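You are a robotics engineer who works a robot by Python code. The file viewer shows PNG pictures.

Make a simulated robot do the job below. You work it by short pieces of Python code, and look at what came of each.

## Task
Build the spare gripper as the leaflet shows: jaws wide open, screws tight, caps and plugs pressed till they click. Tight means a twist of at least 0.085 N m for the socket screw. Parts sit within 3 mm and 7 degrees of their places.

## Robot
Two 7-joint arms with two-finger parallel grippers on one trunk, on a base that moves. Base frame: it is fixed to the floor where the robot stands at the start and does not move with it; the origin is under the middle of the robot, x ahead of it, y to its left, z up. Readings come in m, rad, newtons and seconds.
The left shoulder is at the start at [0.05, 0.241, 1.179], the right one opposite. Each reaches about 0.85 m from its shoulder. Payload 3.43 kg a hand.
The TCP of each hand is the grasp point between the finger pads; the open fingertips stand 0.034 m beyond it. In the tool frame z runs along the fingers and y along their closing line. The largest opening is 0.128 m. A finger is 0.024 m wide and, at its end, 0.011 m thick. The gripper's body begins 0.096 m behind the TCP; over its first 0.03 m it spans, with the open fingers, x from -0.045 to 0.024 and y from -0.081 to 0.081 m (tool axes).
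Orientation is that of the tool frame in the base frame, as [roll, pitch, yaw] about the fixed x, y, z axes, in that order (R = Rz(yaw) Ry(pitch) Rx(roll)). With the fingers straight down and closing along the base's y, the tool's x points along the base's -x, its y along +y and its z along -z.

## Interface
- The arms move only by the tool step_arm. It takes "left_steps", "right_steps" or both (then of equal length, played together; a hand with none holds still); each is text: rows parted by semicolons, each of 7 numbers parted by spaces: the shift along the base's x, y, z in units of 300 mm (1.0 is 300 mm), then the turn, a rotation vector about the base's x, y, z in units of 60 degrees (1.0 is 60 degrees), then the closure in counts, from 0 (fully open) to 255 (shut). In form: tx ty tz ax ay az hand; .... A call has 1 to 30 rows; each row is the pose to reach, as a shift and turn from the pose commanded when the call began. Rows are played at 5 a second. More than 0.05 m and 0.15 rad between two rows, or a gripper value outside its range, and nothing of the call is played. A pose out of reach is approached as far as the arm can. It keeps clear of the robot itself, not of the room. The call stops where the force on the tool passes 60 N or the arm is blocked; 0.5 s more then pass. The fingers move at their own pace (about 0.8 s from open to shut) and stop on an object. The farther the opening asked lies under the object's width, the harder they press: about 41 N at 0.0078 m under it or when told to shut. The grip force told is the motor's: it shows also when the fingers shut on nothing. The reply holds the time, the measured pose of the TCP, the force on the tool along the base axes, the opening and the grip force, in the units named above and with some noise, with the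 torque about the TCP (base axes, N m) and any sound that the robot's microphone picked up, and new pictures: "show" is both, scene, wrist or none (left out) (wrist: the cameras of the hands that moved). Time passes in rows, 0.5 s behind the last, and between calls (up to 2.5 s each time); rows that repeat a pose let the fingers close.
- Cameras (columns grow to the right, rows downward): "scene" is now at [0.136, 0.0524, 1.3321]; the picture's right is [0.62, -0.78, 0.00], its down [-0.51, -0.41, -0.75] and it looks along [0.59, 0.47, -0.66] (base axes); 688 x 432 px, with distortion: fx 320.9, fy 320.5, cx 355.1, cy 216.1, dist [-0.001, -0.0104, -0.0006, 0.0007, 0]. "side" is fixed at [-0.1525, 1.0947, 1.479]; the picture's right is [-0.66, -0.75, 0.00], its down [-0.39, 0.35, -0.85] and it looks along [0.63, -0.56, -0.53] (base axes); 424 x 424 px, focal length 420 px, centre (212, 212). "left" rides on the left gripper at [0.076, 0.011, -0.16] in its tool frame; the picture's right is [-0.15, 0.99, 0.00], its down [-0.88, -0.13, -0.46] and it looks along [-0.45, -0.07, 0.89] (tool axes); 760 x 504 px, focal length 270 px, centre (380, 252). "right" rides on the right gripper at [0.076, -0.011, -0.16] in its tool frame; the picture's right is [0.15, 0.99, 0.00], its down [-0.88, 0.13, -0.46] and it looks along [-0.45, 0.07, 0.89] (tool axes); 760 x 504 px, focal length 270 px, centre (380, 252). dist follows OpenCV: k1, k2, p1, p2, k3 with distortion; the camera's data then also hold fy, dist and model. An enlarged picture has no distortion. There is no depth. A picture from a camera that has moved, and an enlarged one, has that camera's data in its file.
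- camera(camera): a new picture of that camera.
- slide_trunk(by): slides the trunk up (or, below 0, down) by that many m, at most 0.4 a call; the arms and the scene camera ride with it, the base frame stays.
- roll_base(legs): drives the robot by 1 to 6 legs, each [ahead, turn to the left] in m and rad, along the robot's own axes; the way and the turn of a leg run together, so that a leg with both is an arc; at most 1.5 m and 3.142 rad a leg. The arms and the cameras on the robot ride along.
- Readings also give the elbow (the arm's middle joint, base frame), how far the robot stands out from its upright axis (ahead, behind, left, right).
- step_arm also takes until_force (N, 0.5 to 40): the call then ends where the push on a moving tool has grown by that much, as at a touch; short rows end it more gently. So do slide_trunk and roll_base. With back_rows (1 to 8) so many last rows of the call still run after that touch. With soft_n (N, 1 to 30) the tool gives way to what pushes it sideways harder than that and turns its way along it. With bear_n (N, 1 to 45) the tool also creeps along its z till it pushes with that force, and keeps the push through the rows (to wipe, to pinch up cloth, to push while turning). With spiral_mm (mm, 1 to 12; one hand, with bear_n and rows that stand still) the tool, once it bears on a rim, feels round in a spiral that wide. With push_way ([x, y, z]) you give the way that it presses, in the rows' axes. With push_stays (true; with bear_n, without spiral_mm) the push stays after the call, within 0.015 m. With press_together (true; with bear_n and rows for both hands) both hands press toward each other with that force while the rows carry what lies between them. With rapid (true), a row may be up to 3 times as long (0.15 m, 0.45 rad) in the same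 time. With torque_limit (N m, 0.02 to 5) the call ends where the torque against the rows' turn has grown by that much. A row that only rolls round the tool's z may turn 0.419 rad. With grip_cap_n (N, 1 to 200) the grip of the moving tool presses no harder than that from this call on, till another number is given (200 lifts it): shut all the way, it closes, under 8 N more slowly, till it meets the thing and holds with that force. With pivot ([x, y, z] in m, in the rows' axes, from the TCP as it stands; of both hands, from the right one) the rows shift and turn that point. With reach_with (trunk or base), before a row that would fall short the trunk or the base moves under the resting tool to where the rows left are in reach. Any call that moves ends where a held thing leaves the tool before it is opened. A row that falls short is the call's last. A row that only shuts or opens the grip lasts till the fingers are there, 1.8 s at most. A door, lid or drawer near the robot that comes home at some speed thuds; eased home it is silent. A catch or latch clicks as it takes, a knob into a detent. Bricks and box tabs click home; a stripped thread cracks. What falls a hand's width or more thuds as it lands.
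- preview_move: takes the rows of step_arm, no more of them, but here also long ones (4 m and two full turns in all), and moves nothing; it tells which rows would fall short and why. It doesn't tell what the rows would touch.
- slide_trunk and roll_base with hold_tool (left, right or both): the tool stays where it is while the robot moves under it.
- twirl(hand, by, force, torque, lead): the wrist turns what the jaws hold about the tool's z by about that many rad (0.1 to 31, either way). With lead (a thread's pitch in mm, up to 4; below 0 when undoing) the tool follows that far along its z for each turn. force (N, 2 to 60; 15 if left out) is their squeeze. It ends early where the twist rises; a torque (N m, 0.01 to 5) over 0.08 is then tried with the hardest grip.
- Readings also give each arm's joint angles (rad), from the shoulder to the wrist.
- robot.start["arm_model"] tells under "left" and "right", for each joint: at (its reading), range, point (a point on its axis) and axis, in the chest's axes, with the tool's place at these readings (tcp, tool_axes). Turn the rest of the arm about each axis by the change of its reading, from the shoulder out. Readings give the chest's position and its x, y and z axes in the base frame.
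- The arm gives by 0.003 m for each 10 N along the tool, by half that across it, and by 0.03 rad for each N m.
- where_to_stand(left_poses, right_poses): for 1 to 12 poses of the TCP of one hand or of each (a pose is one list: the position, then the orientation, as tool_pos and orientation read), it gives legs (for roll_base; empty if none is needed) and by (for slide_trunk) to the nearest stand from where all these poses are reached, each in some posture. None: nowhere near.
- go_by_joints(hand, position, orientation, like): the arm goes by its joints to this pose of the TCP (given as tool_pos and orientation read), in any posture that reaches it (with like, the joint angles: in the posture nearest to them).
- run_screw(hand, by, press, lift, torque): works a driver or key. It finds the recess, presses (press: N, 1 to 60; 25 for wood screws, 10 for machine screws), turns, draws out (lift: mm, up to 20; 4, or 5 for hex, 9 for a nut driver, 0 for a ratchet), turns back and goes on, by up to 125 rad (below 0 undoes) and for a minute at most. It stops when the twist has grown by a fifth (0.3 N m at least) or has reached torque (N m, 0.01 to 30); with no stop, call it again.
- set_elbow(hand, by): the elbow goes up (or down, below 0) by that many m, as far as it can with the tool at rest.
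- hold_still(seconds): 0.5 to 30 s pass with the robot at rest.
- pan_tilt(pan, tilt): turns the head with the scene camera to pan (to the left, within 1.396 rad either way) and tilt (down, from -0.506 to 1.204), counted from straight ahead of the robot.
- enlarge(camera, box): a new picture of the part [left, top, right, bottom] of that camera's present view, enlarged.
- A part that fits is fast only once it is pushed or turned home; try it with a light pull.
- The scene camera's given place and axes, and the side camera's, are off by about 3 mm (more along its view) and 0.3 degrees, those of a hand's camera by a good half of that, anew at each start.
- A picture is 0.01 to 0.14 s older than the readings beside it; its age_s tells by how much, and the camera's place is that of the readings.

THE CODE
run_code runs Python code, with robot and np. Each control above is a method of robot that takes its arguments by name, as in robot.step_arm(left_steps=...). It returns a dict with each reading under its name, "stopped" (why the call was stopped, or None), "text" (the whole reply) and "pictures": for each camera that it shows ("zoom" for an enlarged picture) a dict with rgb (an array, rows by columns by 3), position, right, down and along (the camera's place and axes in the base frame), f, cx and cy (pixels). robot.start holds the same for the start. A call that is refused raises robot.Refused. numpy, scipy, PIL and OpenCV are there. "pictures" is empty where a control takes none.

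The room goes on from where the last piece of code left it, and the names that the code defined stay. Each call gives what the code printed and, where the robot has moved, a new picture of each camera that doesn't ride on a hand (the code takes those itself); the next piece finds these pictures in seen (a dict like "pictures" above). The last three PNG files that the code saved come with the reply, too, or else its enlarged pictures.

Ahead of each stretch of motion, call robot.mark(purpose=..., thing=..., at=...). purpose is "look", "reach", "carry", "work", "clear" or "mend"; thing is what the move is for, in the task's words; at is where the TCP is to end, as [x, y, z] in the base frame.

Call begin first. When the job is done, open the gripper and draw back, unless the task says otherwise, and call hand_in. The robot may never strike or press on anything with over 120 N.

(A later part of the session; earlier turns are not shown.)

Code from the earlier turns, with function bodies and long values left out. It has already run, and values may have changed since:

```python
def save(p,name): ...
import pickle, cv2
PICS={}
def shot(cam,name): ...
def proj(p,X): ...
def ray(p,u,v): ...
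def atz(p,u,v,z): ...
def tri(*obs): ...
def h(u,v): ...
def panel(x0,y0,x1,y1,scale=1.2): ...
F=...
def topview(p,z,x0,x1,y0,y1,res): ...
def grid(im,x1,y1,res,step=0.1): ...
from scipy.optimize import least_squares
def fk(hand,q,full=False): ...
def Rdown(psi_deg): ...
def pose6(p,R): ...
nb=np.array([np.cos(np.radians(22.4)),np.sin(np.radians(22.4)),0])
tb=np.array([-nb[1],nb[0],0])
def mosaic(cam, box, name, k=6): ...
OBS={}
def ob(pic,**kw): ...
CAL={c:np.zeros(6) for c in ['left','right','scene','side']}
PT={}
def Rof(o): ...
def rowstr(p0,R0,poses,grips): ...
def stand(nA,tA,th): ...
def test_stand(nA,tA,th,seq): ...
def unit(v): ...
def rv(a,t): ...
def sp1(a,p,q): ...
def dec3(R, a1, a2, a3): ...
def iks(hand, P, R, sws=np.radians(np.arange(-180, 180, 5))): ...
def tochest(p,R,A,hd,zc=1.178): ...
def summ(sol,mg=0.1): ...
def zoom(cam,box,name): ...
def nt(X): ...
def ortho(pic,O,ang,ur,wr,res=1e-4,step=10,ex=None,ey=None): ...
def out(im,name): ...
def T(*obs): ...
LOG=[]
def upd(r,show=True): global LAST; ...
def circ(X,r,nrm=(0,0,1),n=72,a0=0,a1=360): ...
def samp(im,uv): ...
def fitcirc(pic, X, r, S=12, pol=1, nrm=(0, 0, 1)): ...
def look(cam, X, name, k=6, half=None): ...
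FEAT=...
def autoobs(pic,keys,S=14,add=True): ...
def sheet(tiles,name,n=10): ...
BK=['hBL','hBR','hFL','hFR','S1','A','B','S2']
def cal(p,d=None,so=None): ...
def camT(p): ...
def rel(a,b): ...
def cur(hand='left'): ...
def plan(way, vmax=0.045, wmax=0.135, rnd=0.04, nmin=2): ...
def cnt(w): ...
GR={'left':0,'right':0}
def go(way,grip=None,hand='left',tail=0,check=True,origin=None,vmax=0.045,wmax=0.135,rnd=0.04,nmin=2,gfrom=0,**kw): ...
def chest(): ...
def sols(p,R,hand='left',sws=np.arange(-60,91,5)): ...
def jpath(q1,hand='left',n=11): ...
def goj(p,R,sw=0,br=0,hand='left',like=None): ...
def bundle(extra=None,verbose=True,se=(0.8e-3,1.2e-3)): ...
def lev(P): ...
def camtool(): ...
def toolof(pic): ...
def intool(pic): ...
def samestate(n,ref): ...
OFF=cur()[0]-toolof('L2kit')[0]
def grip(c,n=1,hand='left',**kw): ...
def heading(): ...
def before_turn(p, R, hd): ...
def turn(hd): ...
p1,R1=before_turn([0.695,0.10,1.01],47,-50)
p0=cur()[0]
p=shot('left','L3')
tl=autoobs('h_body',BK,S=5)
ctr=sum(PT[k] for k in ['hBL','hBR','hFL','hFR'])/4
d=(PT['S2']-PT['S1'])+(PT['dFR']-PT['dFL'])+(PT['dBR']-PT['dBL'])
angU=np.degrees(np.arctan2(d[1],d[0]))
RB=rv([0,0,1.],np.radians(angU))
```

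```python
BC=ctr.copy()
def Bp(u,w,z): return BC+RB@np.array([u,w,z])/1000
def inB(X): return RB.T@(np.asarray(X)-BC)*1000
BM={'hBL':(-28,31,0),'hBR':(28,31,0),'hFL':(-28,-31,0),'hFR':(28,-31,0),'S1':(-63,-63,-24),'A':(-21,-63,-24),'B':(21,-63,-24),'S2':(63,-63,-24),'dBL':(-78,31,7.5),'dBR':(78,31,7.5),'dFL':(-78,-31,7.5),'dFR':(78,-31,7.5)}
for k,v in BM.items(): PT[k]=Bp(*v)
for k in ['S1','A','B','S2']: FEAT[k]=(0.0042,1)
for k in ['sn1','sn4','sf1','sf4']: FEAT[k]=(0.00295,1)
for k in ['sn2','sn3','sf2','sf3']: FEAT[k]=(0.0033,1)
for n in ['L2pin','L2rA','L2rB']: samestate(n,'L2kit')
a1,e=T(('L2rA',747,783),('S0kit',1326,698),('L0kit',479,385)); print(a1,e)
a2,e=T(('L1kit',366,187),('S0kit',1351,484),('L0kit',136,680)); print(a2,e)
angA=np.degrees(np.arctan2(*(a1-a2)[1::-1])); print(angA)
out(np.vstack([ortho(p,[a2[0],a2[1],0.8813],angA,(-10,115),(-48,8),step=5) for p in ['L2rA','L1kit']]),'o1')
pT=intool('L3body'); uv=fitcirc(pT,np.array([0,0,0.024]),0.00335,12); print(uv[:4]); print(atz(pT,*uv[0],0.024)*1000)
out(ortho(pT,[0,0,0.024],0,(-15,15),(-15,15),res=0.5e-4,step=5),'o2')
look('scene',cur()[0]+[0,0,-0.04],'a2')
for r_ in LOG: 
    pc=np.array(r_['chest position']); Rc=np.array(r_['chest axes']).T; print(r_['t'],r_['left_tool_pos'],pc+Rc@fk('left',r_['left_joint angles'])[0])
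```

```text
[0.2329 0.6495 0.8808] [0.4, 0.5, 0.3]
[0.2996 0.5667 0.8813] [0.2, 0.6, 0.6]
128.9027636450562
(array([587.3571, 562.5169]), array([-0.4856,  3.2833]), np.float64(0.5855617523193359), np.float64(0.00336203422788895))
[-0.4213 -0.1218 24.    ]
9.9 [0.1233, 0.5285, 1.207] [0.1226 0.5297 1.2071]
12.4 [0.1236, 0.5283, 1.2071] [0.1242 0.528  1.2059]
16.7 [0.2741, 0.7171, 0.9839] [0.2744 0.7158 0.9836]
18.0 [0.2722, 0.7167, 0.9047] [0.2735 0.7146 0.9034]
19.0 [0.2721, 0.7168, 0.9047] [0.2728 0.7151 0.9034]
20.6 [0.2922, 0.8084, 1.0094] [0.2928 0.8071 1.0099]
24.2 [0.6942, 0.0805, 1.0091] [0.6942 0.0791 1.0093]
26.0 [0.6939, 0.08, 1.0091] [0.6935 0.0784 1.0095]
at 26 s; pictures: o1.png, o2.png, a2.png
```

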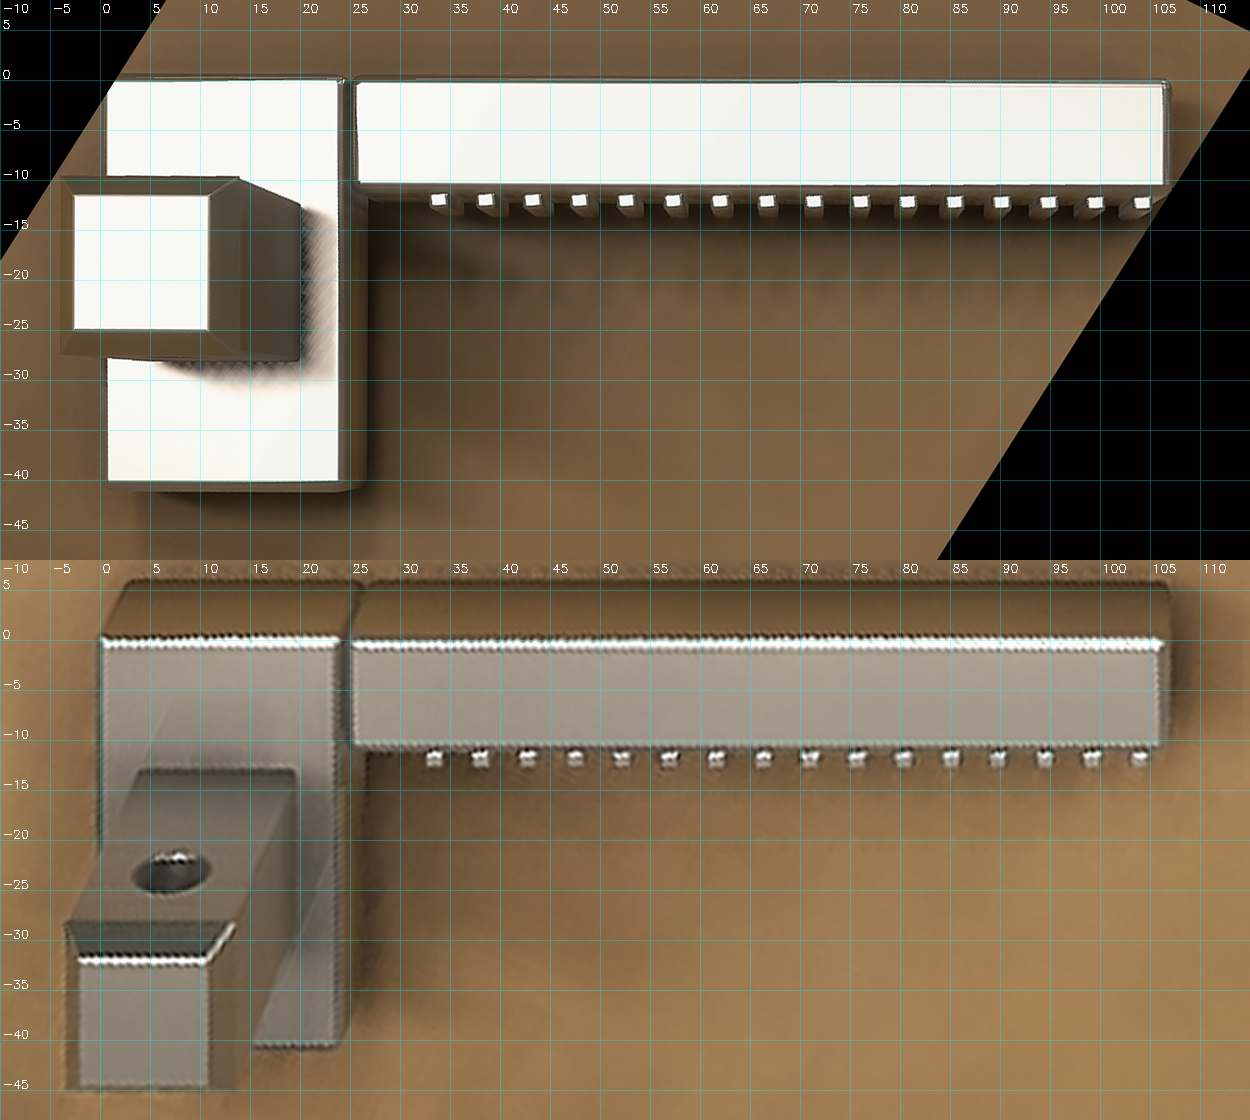

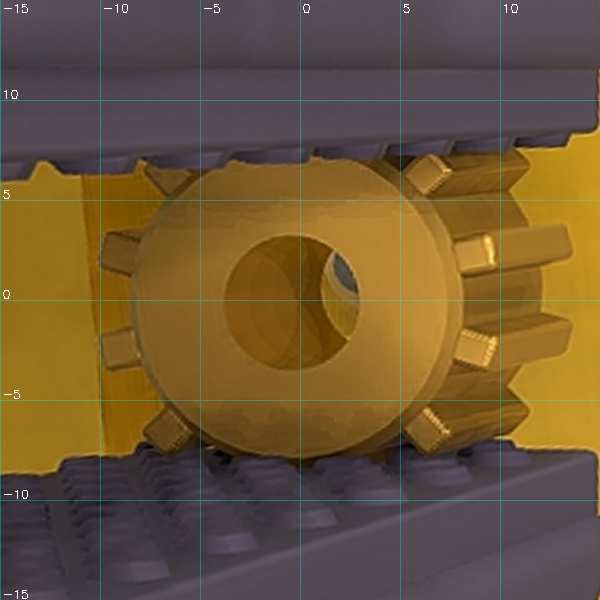

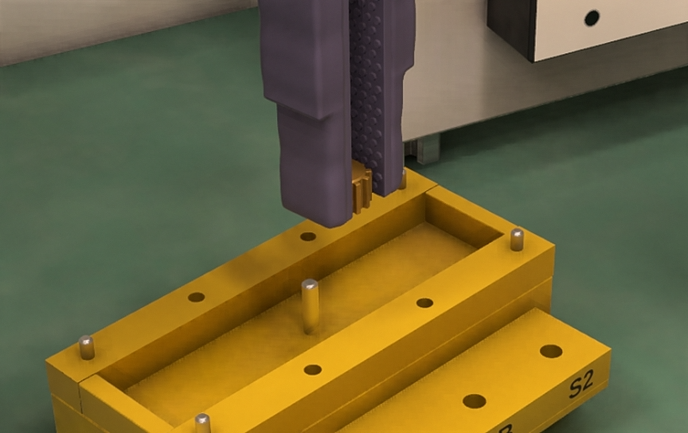

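```python
def locate(pics,keys,S=25,verbose=True,extra=[],se=(1.5e-3,2e-3),minsc=0.55):
    pics=[pics] if isinstance(pics,str) else pics; obs=list(extra); tiles=[]
    for n in pics:
        PICS[n].pop('E',None); p=cal(n); H_,W_=p['rgb'].shape[:2]
        for k in keys:
            c=proj(p,PT[k])
            if not(20<c[0]<W_-20 and 20<c[1]<H_-20): continue
            uv,o,sc,rr,cv_=fitcirc(n,PT[k],FEAT[k][0],S,FEAT[k][1])
            if sc>minsc and abs(rr/FEAT[k][0]-1)<0.12: obs.append((n,PT[k],uv,k))
    cam=PICS[pics[0]]['cam']
    def res(E): return np.concatenate([(proj(cal(o[0],CAL[cam]+E),o[1])-o[2])/0.4 for o in obs]+[E/np.array([se[0]]*3+[se[1]]*3)])
    s=least_squares(res,np.zeros(6),x_scale=1e-3,loss='soft_l1',f_scale=2)
    for n in pics: PICS[n]['E']=s.x
    e=res(s.x)[:-6].reshape(-1,2)*0.4
    if verbose: print('locate',cam,[o[3] for o in obs],'rms %.2f max %.2f'%(np.sqrt((e**2).mean()),abs(e).max()),'E',(s.x*1000).round(1))
    if cam=='left':
        global OFF,VT
        VT=toolof(pics[0]); OFF=cur()[0]-VT[0]
        if verbose: print('  tool',VT[0],'inB',inB(VT[0]).round(2),'psi %.2f'%psi(VT[1]),'z',VT[1][:,2].round(4),'OFF',(OFF*1000).round(1))
        return VT
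def psi(R): return (np.degrees(np.arctan2(R[1,1],R[0,1]))-90+90)%360-90
def aim(X,held,R):
    # reading-frame TCP position that puts the held point (tool frame) at X
    R=Rdown(R) if np.isscalar(R) else R
    return np.asarray(X)-R@np.asarray(held)+OFF
FK_=['S1','A','B','S2','hFL','hFR','hBL','hBR']
locate('L3body',FK_)
held=np.array([-0.0004,-0.0001,0.036])
r=go([(aim(Bp(0,0,12),held,42),42)],vmax=0.02,tail=1)
look('left',[PT[k] for k in ['S1','S2','hFL','hFR']]+[Bp(0,8,12)],'b1'); locate('b1',FK_)
print('pinion bottom',inB(VT[0]+VT[1]@held))
look('scene',Bp(0,0,5),'b2');look('side',Bp(0,0,5),'b3')
```

```text
locate left ['S1', 'A', 'B', 'S2', 'hFL', 'hFR'] rms 0.04 max 0.08 E [-0.4  0.6 -0.9  0.2 -0.3  0.8]
  tool [0.6923 0.0796 1.012 ] inB [  0.78 -17.98  87.05] psi 44.99 z [-0.0044 -0.0006 -1.    ] OFF [ 1.6  0.4 -2.9]
t 27.0 stop: None | L [0.7064 0.0924 0.9728] psi 42.26 z [ 0.     0.001 -1.   ] F [0.3, 0.3, -1.5] T [0.0, 0.03, -0.01] w 0.0152 g 41.0 q [1.756, 1.122, -1.751, 1.244, -1.494, 1.587, -1.389]
    left joints allow a turn about the tool's z of : [1.571, -4.363]
locate left ['S1', 'A', 'B', 'S2', 'hFL', 'hFR'] rms 0.11 max 0.19 E [-0.8  1.1 -0.7  1.1 -0.4  0.4]
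  tool [0.7048 0.093  0.9741] inB [-1.4   0.21 49.07] psi 41.95 z [-0.0018  0.0006 -1.    ] OFF [ 1.6 -0.6 -1.3]
pinion bottom [-1.3714  0.5794 13.0659]
at 27 s; pictures: scene, side, b1.png, b2.png, b3.png
```

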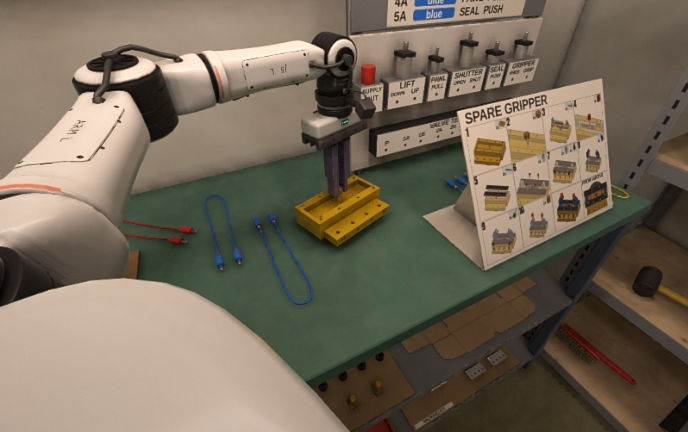

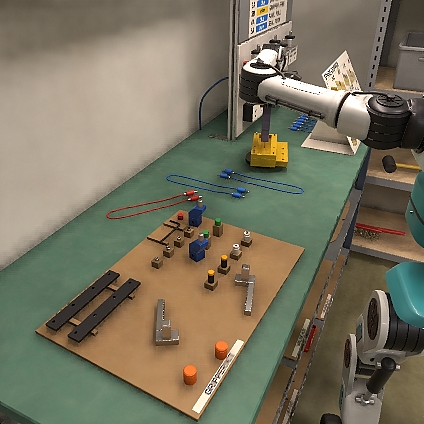

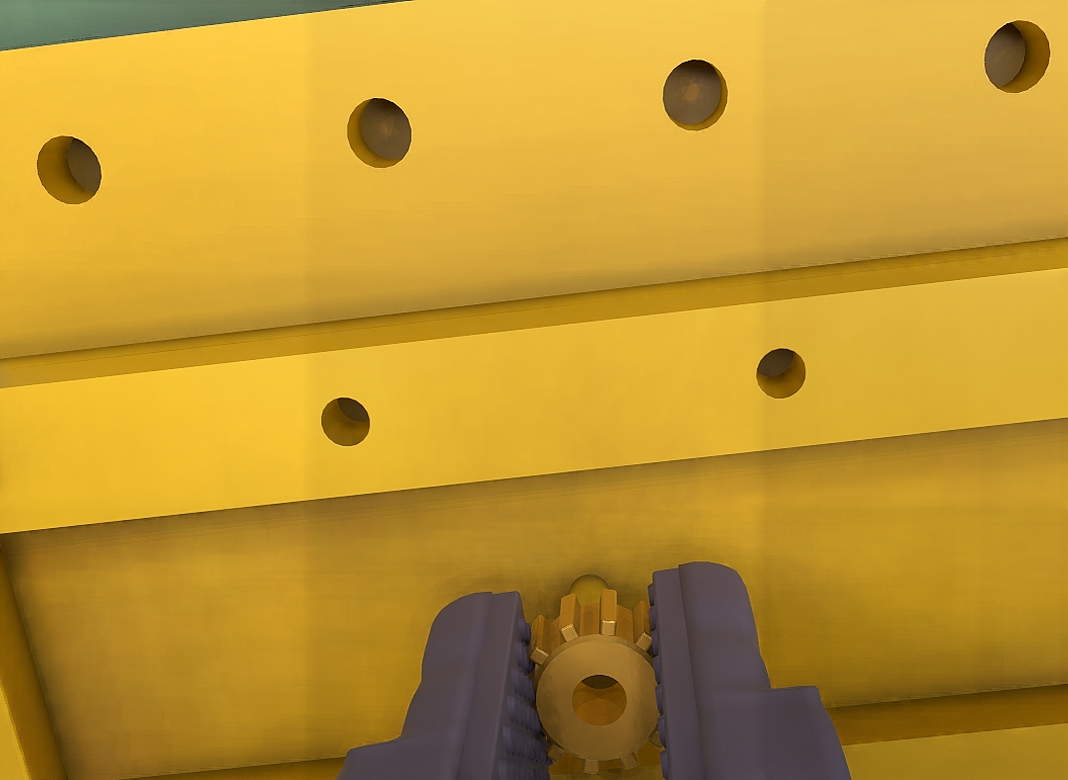

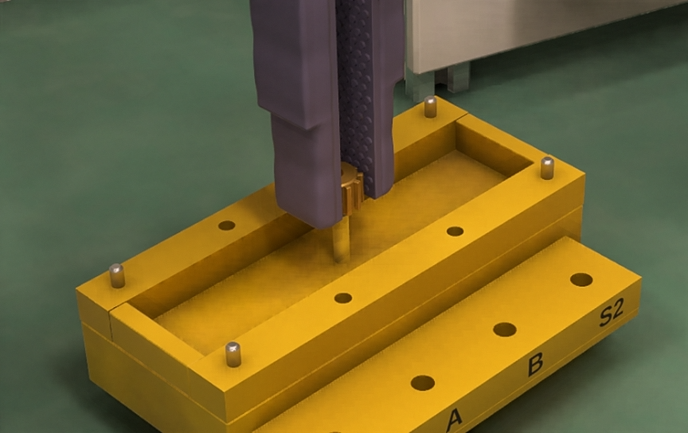

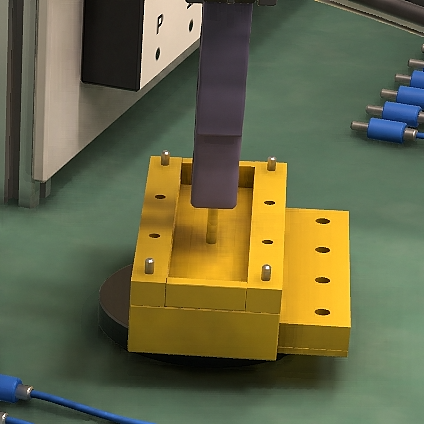

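```python
def overlay(pic,curves,name=None,scale=1,crop=None,cols=[(0,255,0),(255,0,255),(0,255,255),(255,255,255)]):
    p=cal(pic); im=p['rgb']; o=np.zeros(2)
    if crop is not None:
        X,hw,hh=crop; c=proj(p,X); o=np.round(c-[hw,hh]); M=np.array([[1,0,-o[0]],[0,1,-o[1]]],float); im=cv2.warpAffine(im,M,(2*hw,2*hh))
    im=cv2.resize(im,None,fx=scale,fy=scale,interpolation=cv2.INTER_CUBIC)
    for i,c in enumerate(curves):
        uv=(np.atleast_2d(proj(p,c))-o)*scale-0.5
        cv2.polylines(im,[np.round(uv*16).astype(np.int32)],False,cols[i%len(cols)],1,cv2.LINE_AA,4)
    if name: out(im,name)
    return im
def fingers(T_,w):
    P,R=T_; return [np.array([P+R@np.array(v) for v in [(0.012,s*(w/2+t),0.0),(0.012,s*(w/2+t),0.034),(-0.012,s*(w/2+t),0.034),(-0.012,s*(w/2+t),0.0)]]) for s in (1,-1) for t in (0,0.011)]
locate('b3',BK,S=8); locate('b2',BK,S=10)
i1=overlay('b3',fingers(VT,0.0152)+[np.array([Bp(0,0,-13),Bp(0,0,8)])],scale=4,crop=(Bp(0,0,15),70,70))
i2=overlay('b2',fingers(VT,0.0152)+[np.array([Bp(0,0,-13),Bp(0,0,8)])],scale=4,crop=(Bp(0,0,15),90,70))
out(np.hstack([i1,i2]),'o1')
r=go([(aim(Bp(0,0,10),held,42),None)],vmax=0.01,tail=1)
look('left',[PT[k] for k in ['S1','S2','hFL','hFR']],'b1',k=4); locate('b1',FK_)
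print('pinion bottom',inB(VT[0]+VT[1]@held)); out(np.hstack([i1,i2]),'o1')
```

```text
locate side ['hBL', 'hBR', 'hFL', 'hFR', 'S1', 'A', 'B', 'S2'] rms 0.11 max 0.21 E [-0.1 -0.4  0.1 -0.6  0.2 -0.8]
locate scene ['hBL', 'hFL', 'hFR', 'A', 'B', 'S2'] rms 0.10 max 0.15 E [ 0.4  0.1  0.2 -0.1  0.3  0.7]
t 27.8 stop: None | L [0.7061 0.0899 0.9694] psi 42.26 z [ 0.003  0.001 -1.   ] F [-0.3, -0.4, 0.1] T [0.01, -0.03, -0.02] w 0.0152 g 41.4 q [1.747, 1.114, -1.752, 1.236, -1.492, 1.576, -1.389]
    left joints allow a turn about the tool's z of : [1.571, -4.363]
locate left ['S1', 'A', 'B', 'S2', 'hFL', 'hFR'] rms 0.08 max 0.16 E [-1.4  1.2 -1.5  0.5 -0.6  0.1]
  tool [0.7057 0.0898 0.9705] inB [ 1.6  -1.14 45.48] psi 41.98 z [-0.0007  0.001  -1.    ] OFF [ 0.4  0.1 -1.1]
pinion bottom [ 1.6422 -0.7312  9.4787]
at 28 s; pictures: scene, side, b1.png, o1.png
```

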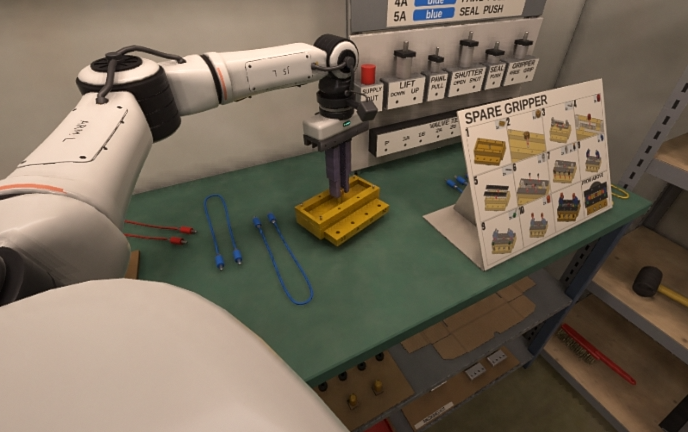

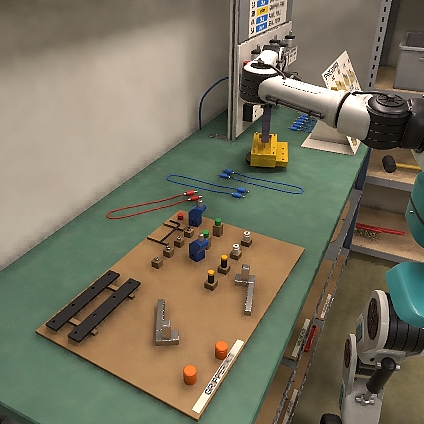

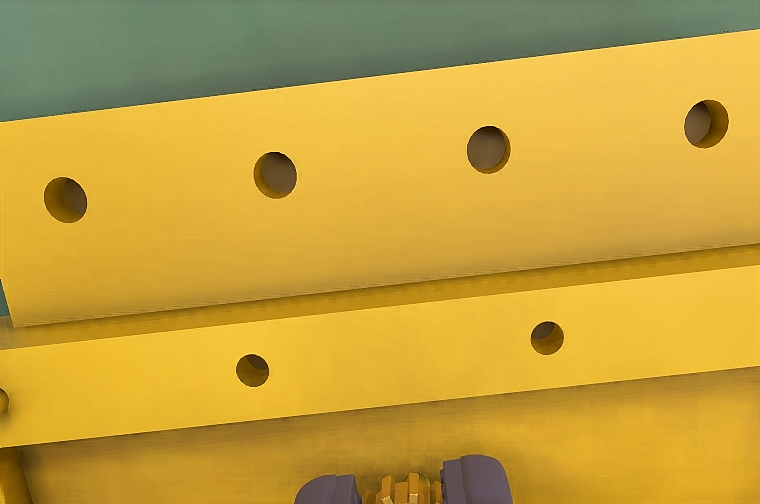

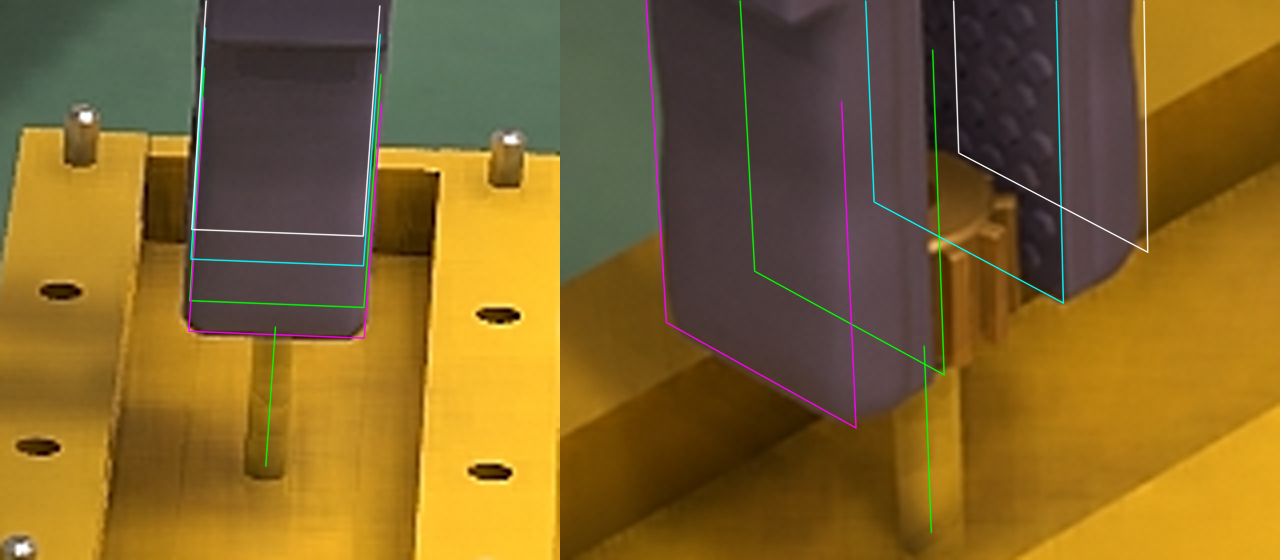

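```python
look('left',[PT[k] for k in ['S1','S2','hFL','hFR']],'b1',k=4); locate('b1',FK_)
print('pinion bottom',inB(VT[0]+VT[1]@held))
r=upd(robot.hold_still(seconds=0.5))
look('left',[PT[k] for k in ['S1','S2','hFL','hFR']],'b1',k=4); locate('b1',FK_)
print('pinion bottom',inB(VT[0]+VT[1]@held))
for r_ in LOG[-5:]: 
    pc=np.array(r_['chest position']); Rc=np.array(r_['chest axes']).T; print(r_['t'],inB(r_['left_tool_pos']),inB(pc+Rc@fk('left',r_['left_joint angles'])[0]),pc,r_['chest axes'])
```

```text
locate left ['S1', 'A', 'B', 'S2', 'hFL', 'hFR'] rms 0.08 max 0.16 E [-1.4  1.2 -1.5  0.5 -0.6  0.1]
  tool [0.7057 0.0898 0.9705] inB [ 1.6  -1.14 45.48] psi 41.98 z [-0.0007  0.001  -1.    ] OFF [ 0.4  0.1 -1.1]
pinion bottom [ 1.6415 -0.7318  9.4844]
t 28.3 stop: None | L [0.706  0.0901 0.9694] psi 42.26 z [ 0.003  0.001 -1.   ] F [0.3, -0.4, 0.1] T [0.02, 0.01, 0.0] w 0.0152 g 40.9 q [1.747, 1.114, -1.752, 1.236, -1.492, 1.576, -1.389]
    left_mean force : [-0.12, -0.12, -0.14]
    right_mean force : [-0.26, 0.12, 0.06]
locate left ['S1', 'A', 'B', 'S2', 'hFL', 'hFR'] rms 0.07 max 0.14 E [-1.3  1.1 -1.5  0.5 -0.7  0.1]
  tool [0.7056 0.09   0.9705] inB [ 1.41 -1.06 45.46] psi 41.97 z [-0.0008  0.0009 -1.    ] OFF [ 0.4  0.1 -1.1]
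pinion bottom [ 1.4492 -0.6587  9.4574]
24.2 [  1.3388 -15.9145  84.1015] [  2.4034 -16.8371  84.2661] [0.0057 0.1747 1.177 ] [[0.621, -0.7838, 0.0], [0.7838, 0.621, -0.0002], [0.0002, 0.0001, 1.0]]
26.0 [  1.5294 -16.4656  84.1015] [  2.5482 -17.7841  84.4858] [0.0056 0.1746 1.177 ] [[0.6208, -0.784, 0.0], [0.784, 0.6208, 0.0], [0.0, 0.0, 1.0]]
27.0 [ 0.0533  1.0795 47.8015] [ 0.4412  0.7191 46.1289] [0.0056 0.1747 1.177 ] [[0.6208, -0.784, 0.0], [0.784, 0.6208, -0.0001], [0.0001, 0.0001, 1.0]]
27.8 [ 1.7768 -0.7561 44.4015] [ 3.1932 -0.9288 42.3733] [0.0056 0.1746 1.177 ] [[0.6208, -0.784, 0.0], [0.784, 0.6208, 0.0], [0.0, 0.0, 1.0]]
28.3 [ 1.5593 -0.7043 44.4015] [ 3.1932 -0.9288 42.3733] [0.0056 0.1746 1.177 ] [[0.6208, -0.784, 0.0], [0.784, 0.6208, 0.0], [0.0, 0.0, 1.0]]
at 28 s; pictures: scene, side, b1.png
```

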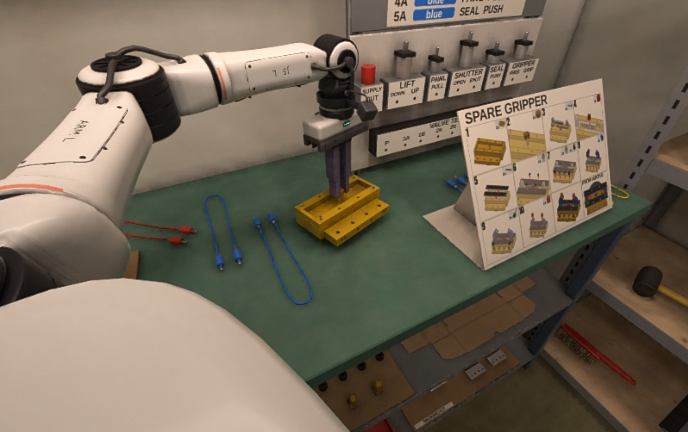

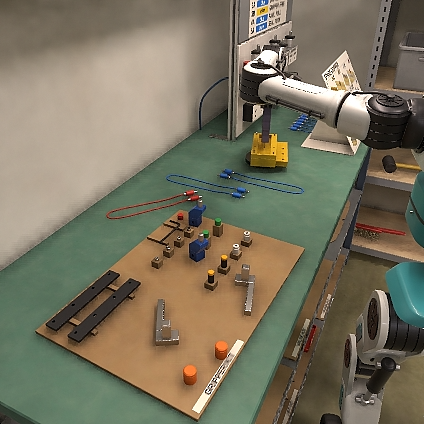

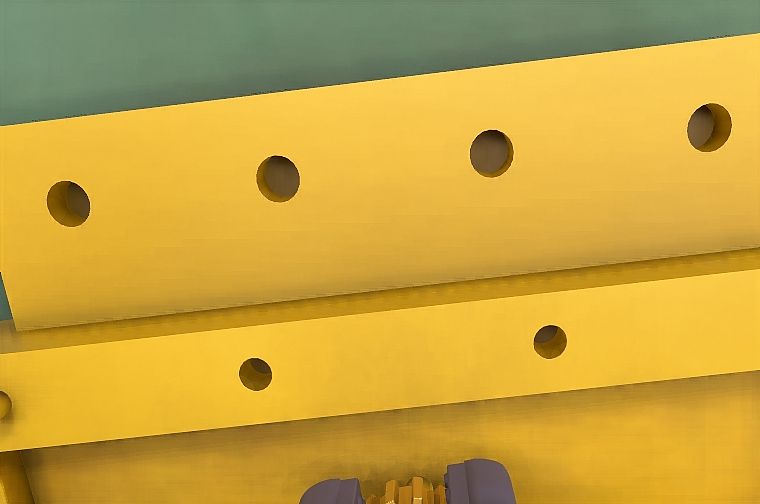

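```python
def nudge(du,dw,dz,n=2,tail=1,R=None,**kw):
    p0,R0=cur(); return go([(p0+RB@np.array([du,dw,dz])/1000,R)],vmax=0.05,nmin=n,tail=tail,**kw)
def see(keys=FK_,pts=None,k=4,name='b1',S=20,verbose=False):
    look('left',pts or [PT[q] for q in ['S1','S2','hFL','hFR']],name,k=k); locate(name,keys,S=S,verbose=verbose)
    print('held at',inB(VT[0]+VT[1]@held).round(2),'psi %.2f'%psi(VT[1]),'z',(RB.T@VT[1][:,2]).round(4),'read',inB(cur()[0]).round(1))
r=nudge(-1.4,0.6,0); see()
```

```text
t 29.1 stop: None | L [0.7059 0.0916 0.9677] psi 42.26 z [ 0.003  0.001 -1.   ] F [0.5, -0.5, -0.3] T [0.01, -0.01, 0.0] w 0.0152 g 41.1 q [1.747, 1.122, -1.752, 1.246, -1.496, 1.576, -1.388]
    left joints allow a turn about the tool's z of : [1.571, -4.363]
held at [-0.79  0.11  9.32] psi 41.96 z [-0.0015  0.0017 -1.    ] read [ 0.3  0.2 42.7]
at 29 s; pictures: scene, side, b1.png
```

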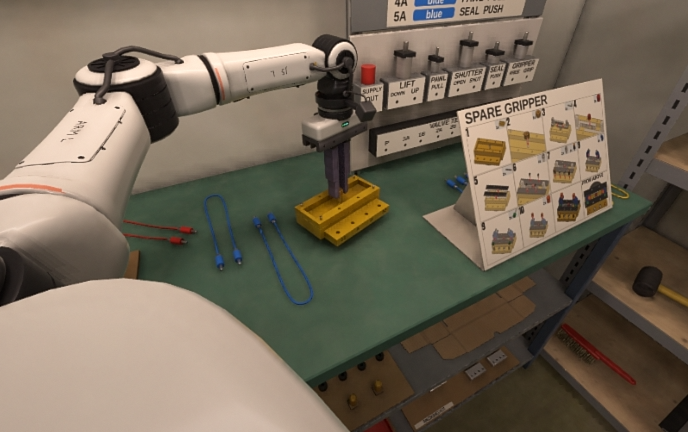

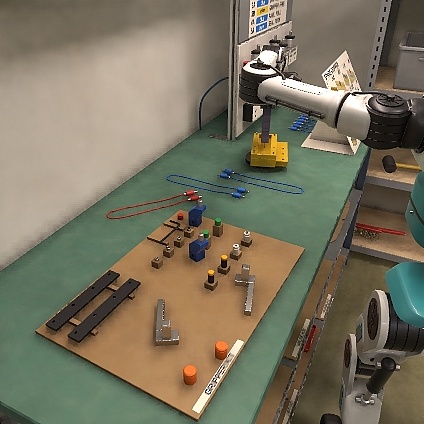

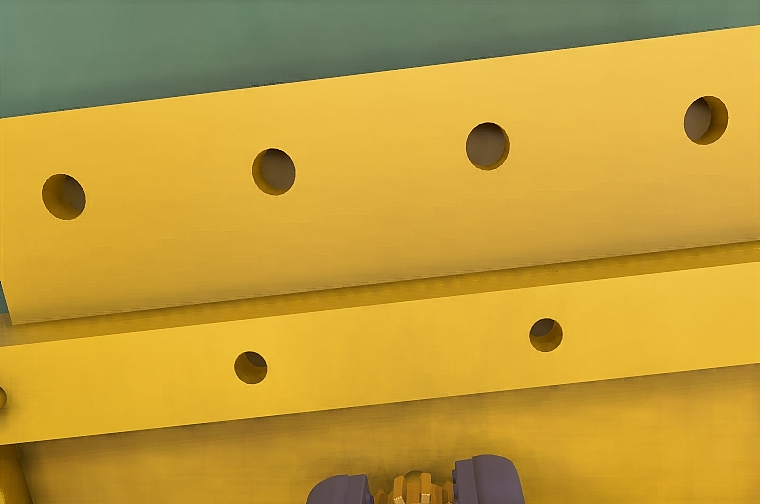

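```python
robot.mark(purpose='carry',thing='pinion',at=[float(v) for v in Bp(0,0,23)])
r=nudge(0.3,0,-24.5,n=7,tail=0,until_force=5); see(); look('scene',Bp(0,0,0),'b2')
```

```text
t 31.2 stop: stopped in row 7 (left hand): the force on the tool changed by as much as was asked; the commanded pose now lies on the row's line, as far along as the tool got | L [0.706  0.0916 0.946 ] psi 42.26 z [ 0.003  0.001 -1.   ] F [-0.1, 0.0, 0.8] T [0.0, 0.04, 0.03] w 0.0152 g 40.6 q [1.703, 1.122, -1.756, 1.246, -1.499, 1.527, -1.388]
    left joints allow a turn about the tool's z of : [1.571, -4.363]
    stopped in row 7 (left hand) : the force on the tool changed by as much as was asked; the commanded pose now lies on the row's line, as far along as the tool got
held at [  0.12   0.07 -12.25] psi 41.98 z [-0.001   0.0011 -1.    ] read [ 0.4  0.3 21. ]
at 31 s; pictures: scene, side, b1.png, b2.png
```

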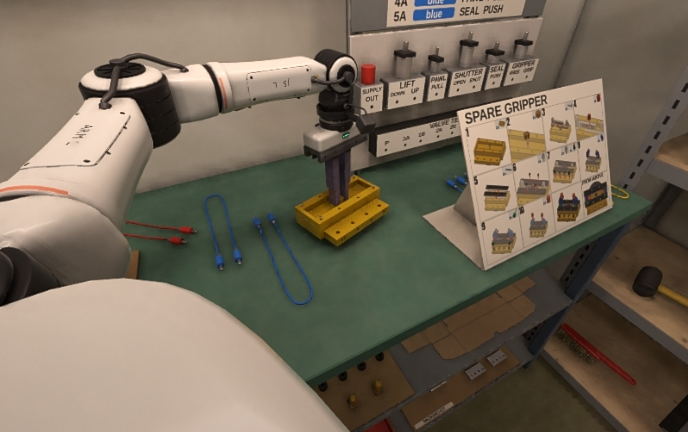

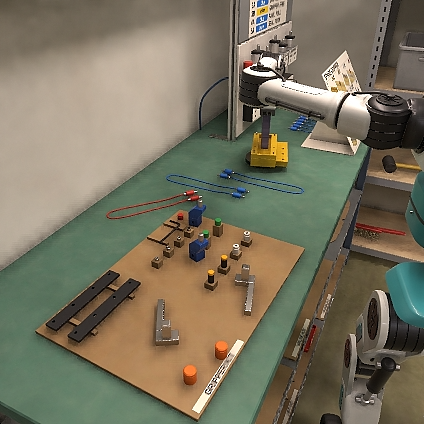

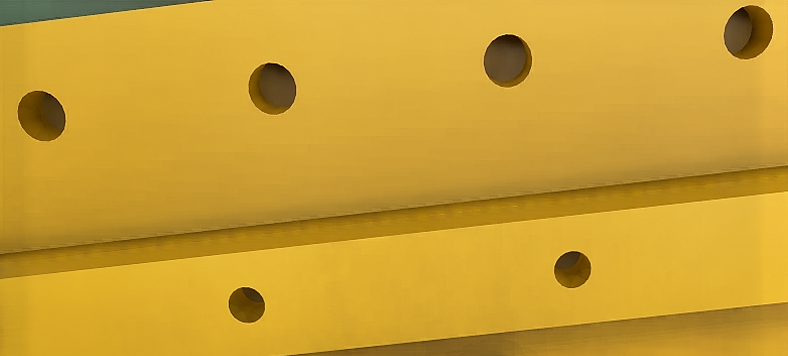

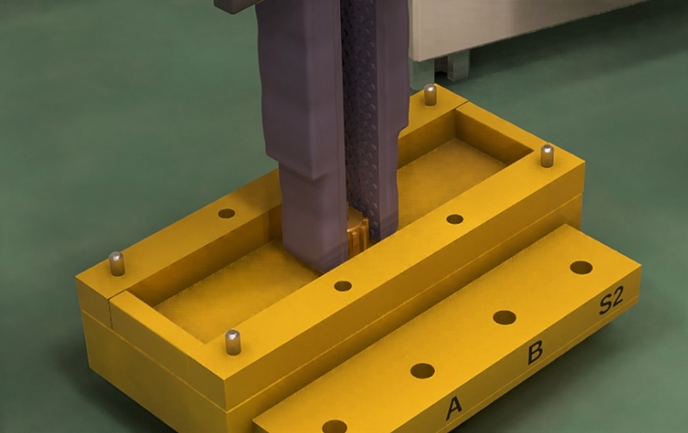

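```python
look('scene',cur()[0]+[0.02,-0.02,0.13],'H4hand',k=4.5); look('side',cur()[0]+[0.02,-0.02,0.12],'S4hand',k=4.5)
samestate('H4hand','H3body'); samestate('S4hand','S0kit')
def box(T_,x0,x1,y0,y1,z0,z1):
    P,R=T_; c=lambda *v:P+R@np.array(v)
    return [np.array([c(x0,y0,z),c(x1,y0,z),c(x1,y1,z),c(x0,y1,z),c(x0,y0,z)]) for z in (z0,z1)]
Tn=(np.zeros(3),np.stack([nb,tb,[0,0,1]],1))
cv=box(VT,-0.045,0.024,-0.07,0.07,-0.096,-0.15)+box(Tn,0.787,0.836,-0.335,-0.295,1.053,1.11)
overlay('H4hand',cv,'o1',scale=1.7); overlay('S4hand',cv,'o2',scale=2)
```

```text
at 31 s; pictures: S4hand.png, o1.png, o2.png
```

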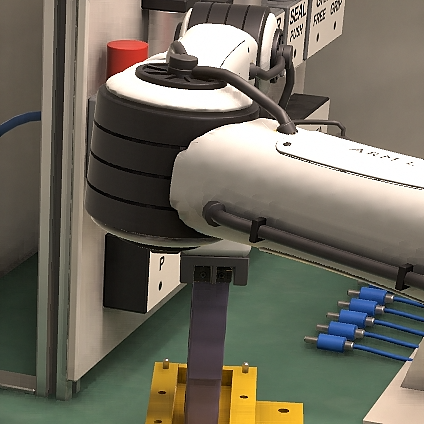

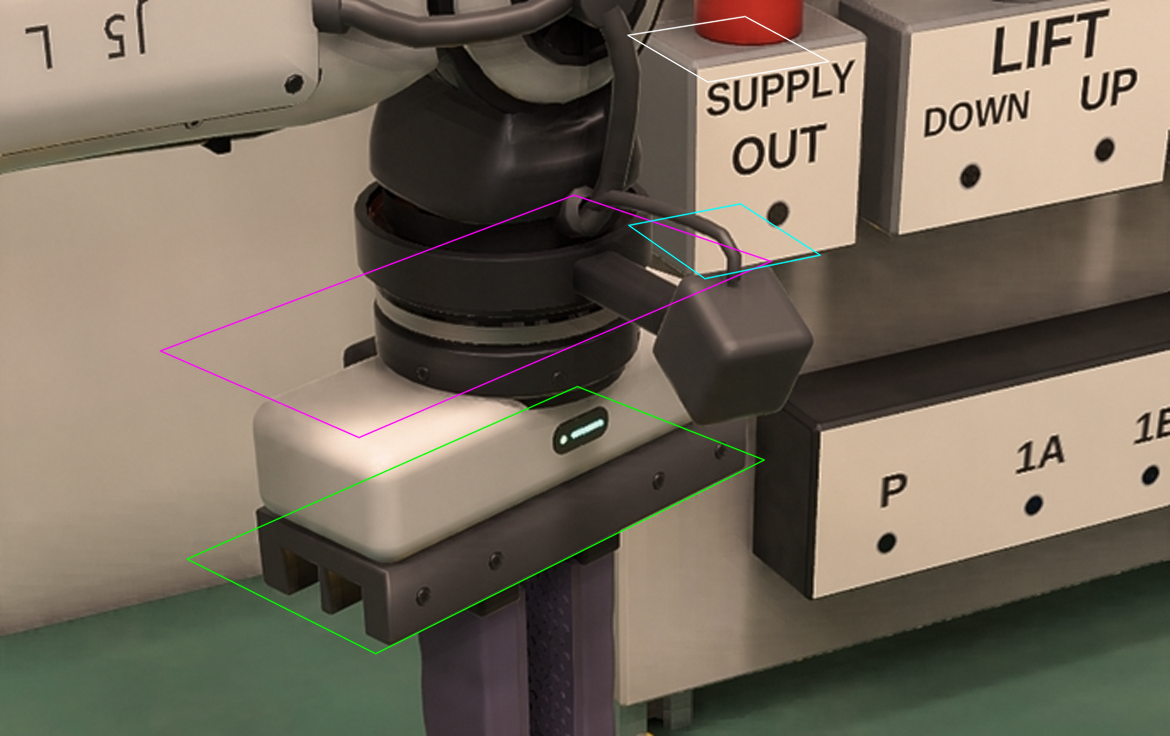

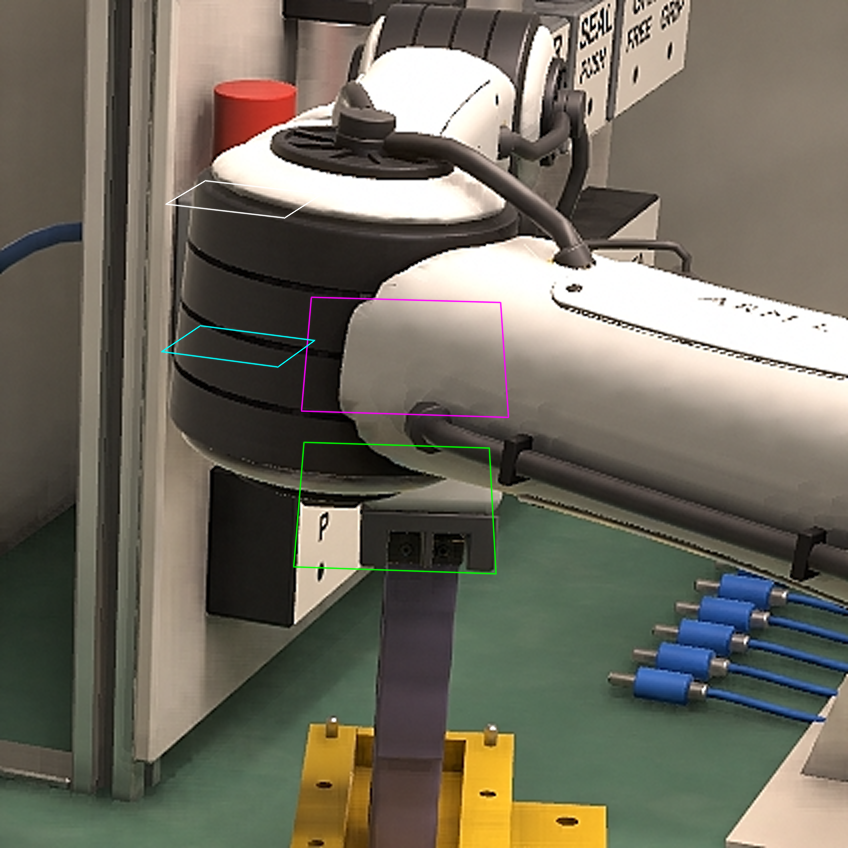

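```python
def release_go(c,way,hand='left',**kw):
    # open in place, then flow on through the way in the same call
    p0,R0=cur(hand); w=[(p0,R0)]+[(np.array(p,float),R0 if R is None else Rdown(R) if np.isscalar(R) else R) for p,R in way]
    g2=kw.pop('grip2',c); gfrom=kw.pop('gfrom',1)
    rows,wi=plan(w,kw.pop('vmax',0.045),0.135,kw.pop('rnd',0.04)); n0=kw.pop('n0',1)
    s=rowstr(p0,R0,[(p0,R0)]*n0+rows,[c]*n0+[g2 if x>=gfrom else c for x in wi])
    t=robot.preview_move(**{hand+'_steps':s})['text']
    if 'would fall short' in t: print('PREVIEW',t); raise RuntimeError('short')
    GR[hand]=g2; return upd(robot.step_arm(**{hand+'_steps':s},**kw))
e=lambda a:np.array([np.cos(np.radians(a)),np.sin(np.radians(a)),0])
postA=np.array([a2[0],a2[1],0.8813])+0.012*e(angA)-0.0203*e(angA+90); print(postA)
p1,R1=before_turn([postA[0],postA[1],1.01],angA-90,20); print(p1,nt(p1),summ(sols(p1,R1)))
robot.mark(purpose='clear',thing='pinion',at=[float(v) for v in cur()[0]+[0,0,0.06]])
r=release_go(cnt(0.036),[(cur()[0]+[0,0,0.07],None),(p1,R1)])
look('scene',Bp(0,0,0),'b2')
```

```text
[0.3079 0.5888 0.8813]
[0.4939 0.0182 1.01  ] [ 0.464 -0.171  1.01 ]  s0w1:[-15,25] s0w0:[-15,25] s1w1:[15,40] s1w0:[15,40]
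t 34.9 stop: None | L [0.4935 0.0172 1.0095] psi -33.09 z [ 0.001  0.003 -1.   ] F [-0.6, -0.3, 0.7] T [-0.03, 0.02, 0.0] w 0.0362 g 0.0 q [1.806, 1.045, -1.641, 1.908, -1.417, 1.663, -1.953]
    left joints allow a turn about the tool's z of : [1.047, -4.887]
at 35 s; pictures: scene, side, b2.png
```

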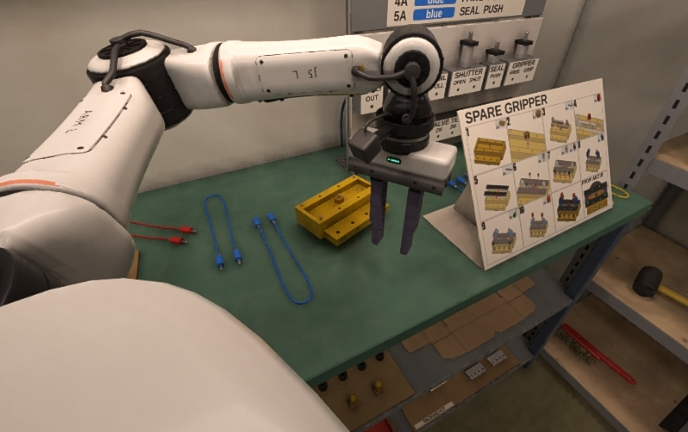

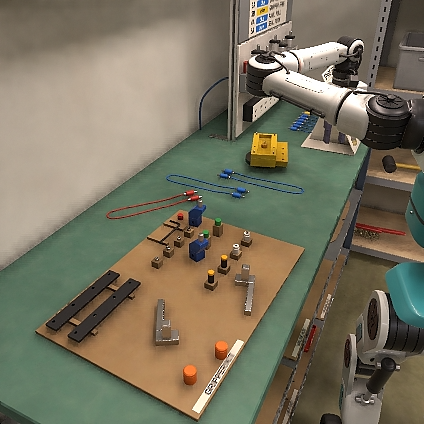

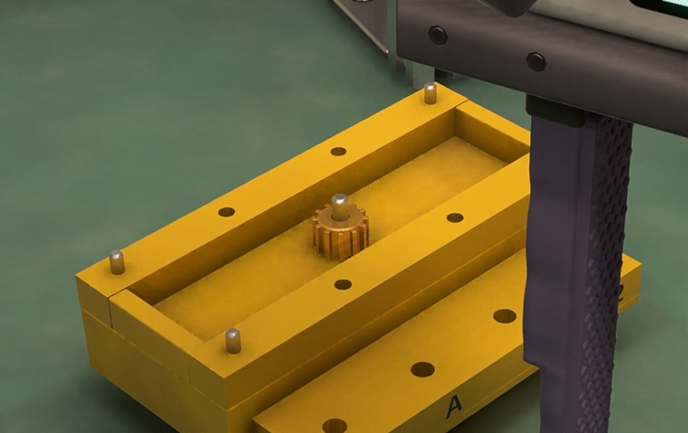

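```python
robot.mark(purpose='reach',thing='rack',at=[0.308,0.589,0.926])
r=turn(20)
p=shot('left','L5'); p['cam']='left'
look('left',[postA,postA+[0,0,0.033],PT['fit1'],PT['fit2'],[0.233,0.65,0.881],[0.2996,0.5667,0.881]],'c1')
```

```text
t 38.5 stop: None | L [0.308  0.5918 1.0099] psi 38.94 z [-0.005  0.003 -1.   ] F [-0.1, -0.7, -0.4] T [0.03, 0.01, 0.04] w 0.0362 g 0.2 q [1.805, 1.044, -1.639, 1.902, -1.415, 1.663, -1.955]
heading 20.21806841786421 [0.072 0.16  1.178]
at 38 s; pictures: scene, side, L5.png, c1.png
```

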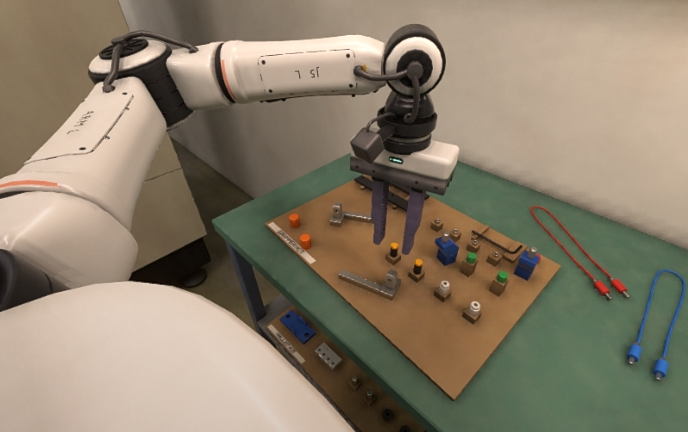

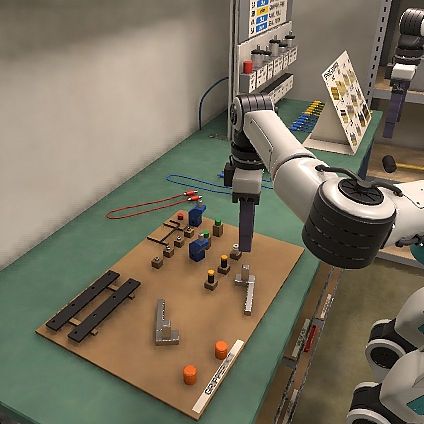

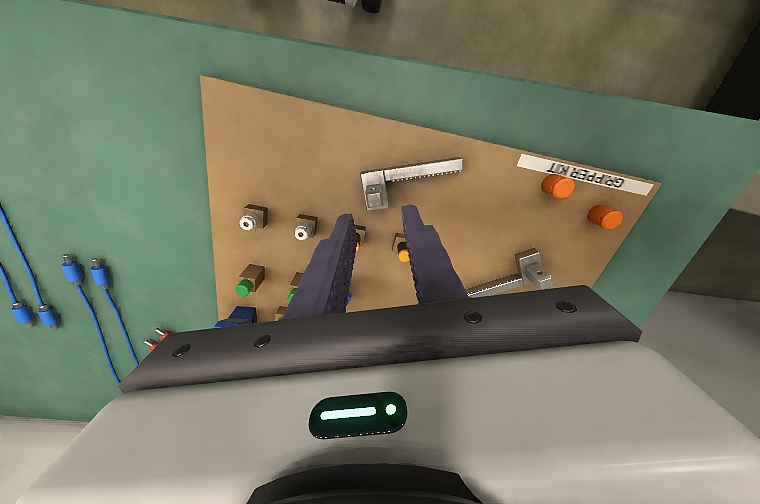

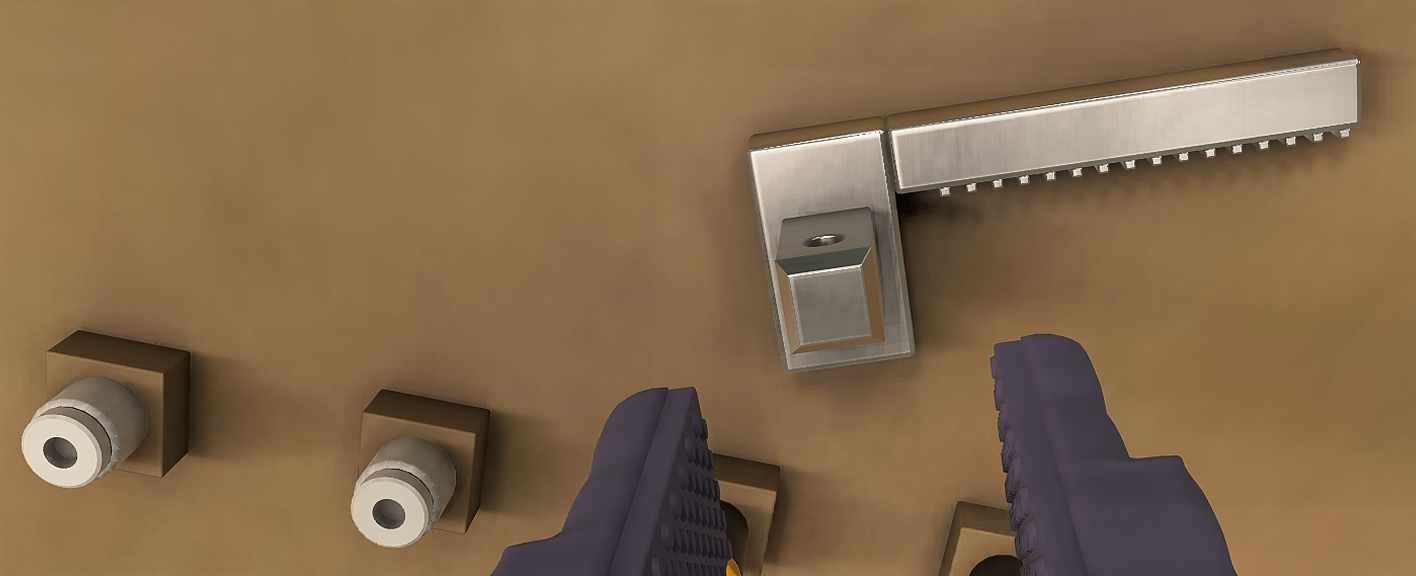

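```python
def RK(O,ang): return lambda a,b,z: np.asarray(O)+(a*e(ang)+b*e(ang+90)+np.array([0,0,z]))/1000
f=RK(postA,angA)
locate('c1',['fit1','fit2'],extra=[('c1',f(21.55,8.2,0),np.array([945.5,191]),'t0'),('c1',f(21.55+15*4.712,8.2,0),np.array([1345.5,132]),'t15')])
out(np.hstack([ortho('c1',postA,angA,(-20,100),(-28,28),step=5)]),'o1')
for pics in [(('c1',789,276),('L2rA',269,28)),(('c1',862,266),('L2rA',325,145)),(('c1',872,337),('L2rA',240,213)),(('c1',800,346),('L2rA',179,102))]:
    X,er=T(*pics); print((rv([0,0,1.],np.radians(angA)).T@(X-postA)*1000).round(2),er)
X,er=T(('c1',824,240),('L1kit',413,233),('L0kit',237,692)); print('hole',(rv([0,0,1.],np.radians(angA)).T@(X-postA)*1000).round(2),er)
```

```text
locate left ['t0', 't15', 'fit1', 'fit2'] rms 0.27 max 0.44 E [-0.2  0.6  0.5 -0.1  1.8  0.5]
  tool [0.3066 0.5929 1.0117] inB [-640.36   16.11   86.67] psi 38.79 z [-0.0061  0.0021 -1.    ] OFF [ 1.4 -1.1 -1.8]
[-5.44  6.29 34.05] [0.4, 0.4]
[ 6.2   5.96 33.62] [0.2, 0.2]
[ 6.18 -5.65 34.39] [0.2, 0.2]
[-5.72 -5.66 33.49] [0.3, 0.3]
hole [-0.12  7.91 21.1 ] [0.1, 0.2, 0.2]
at 38 s; pictures: o1.png
```

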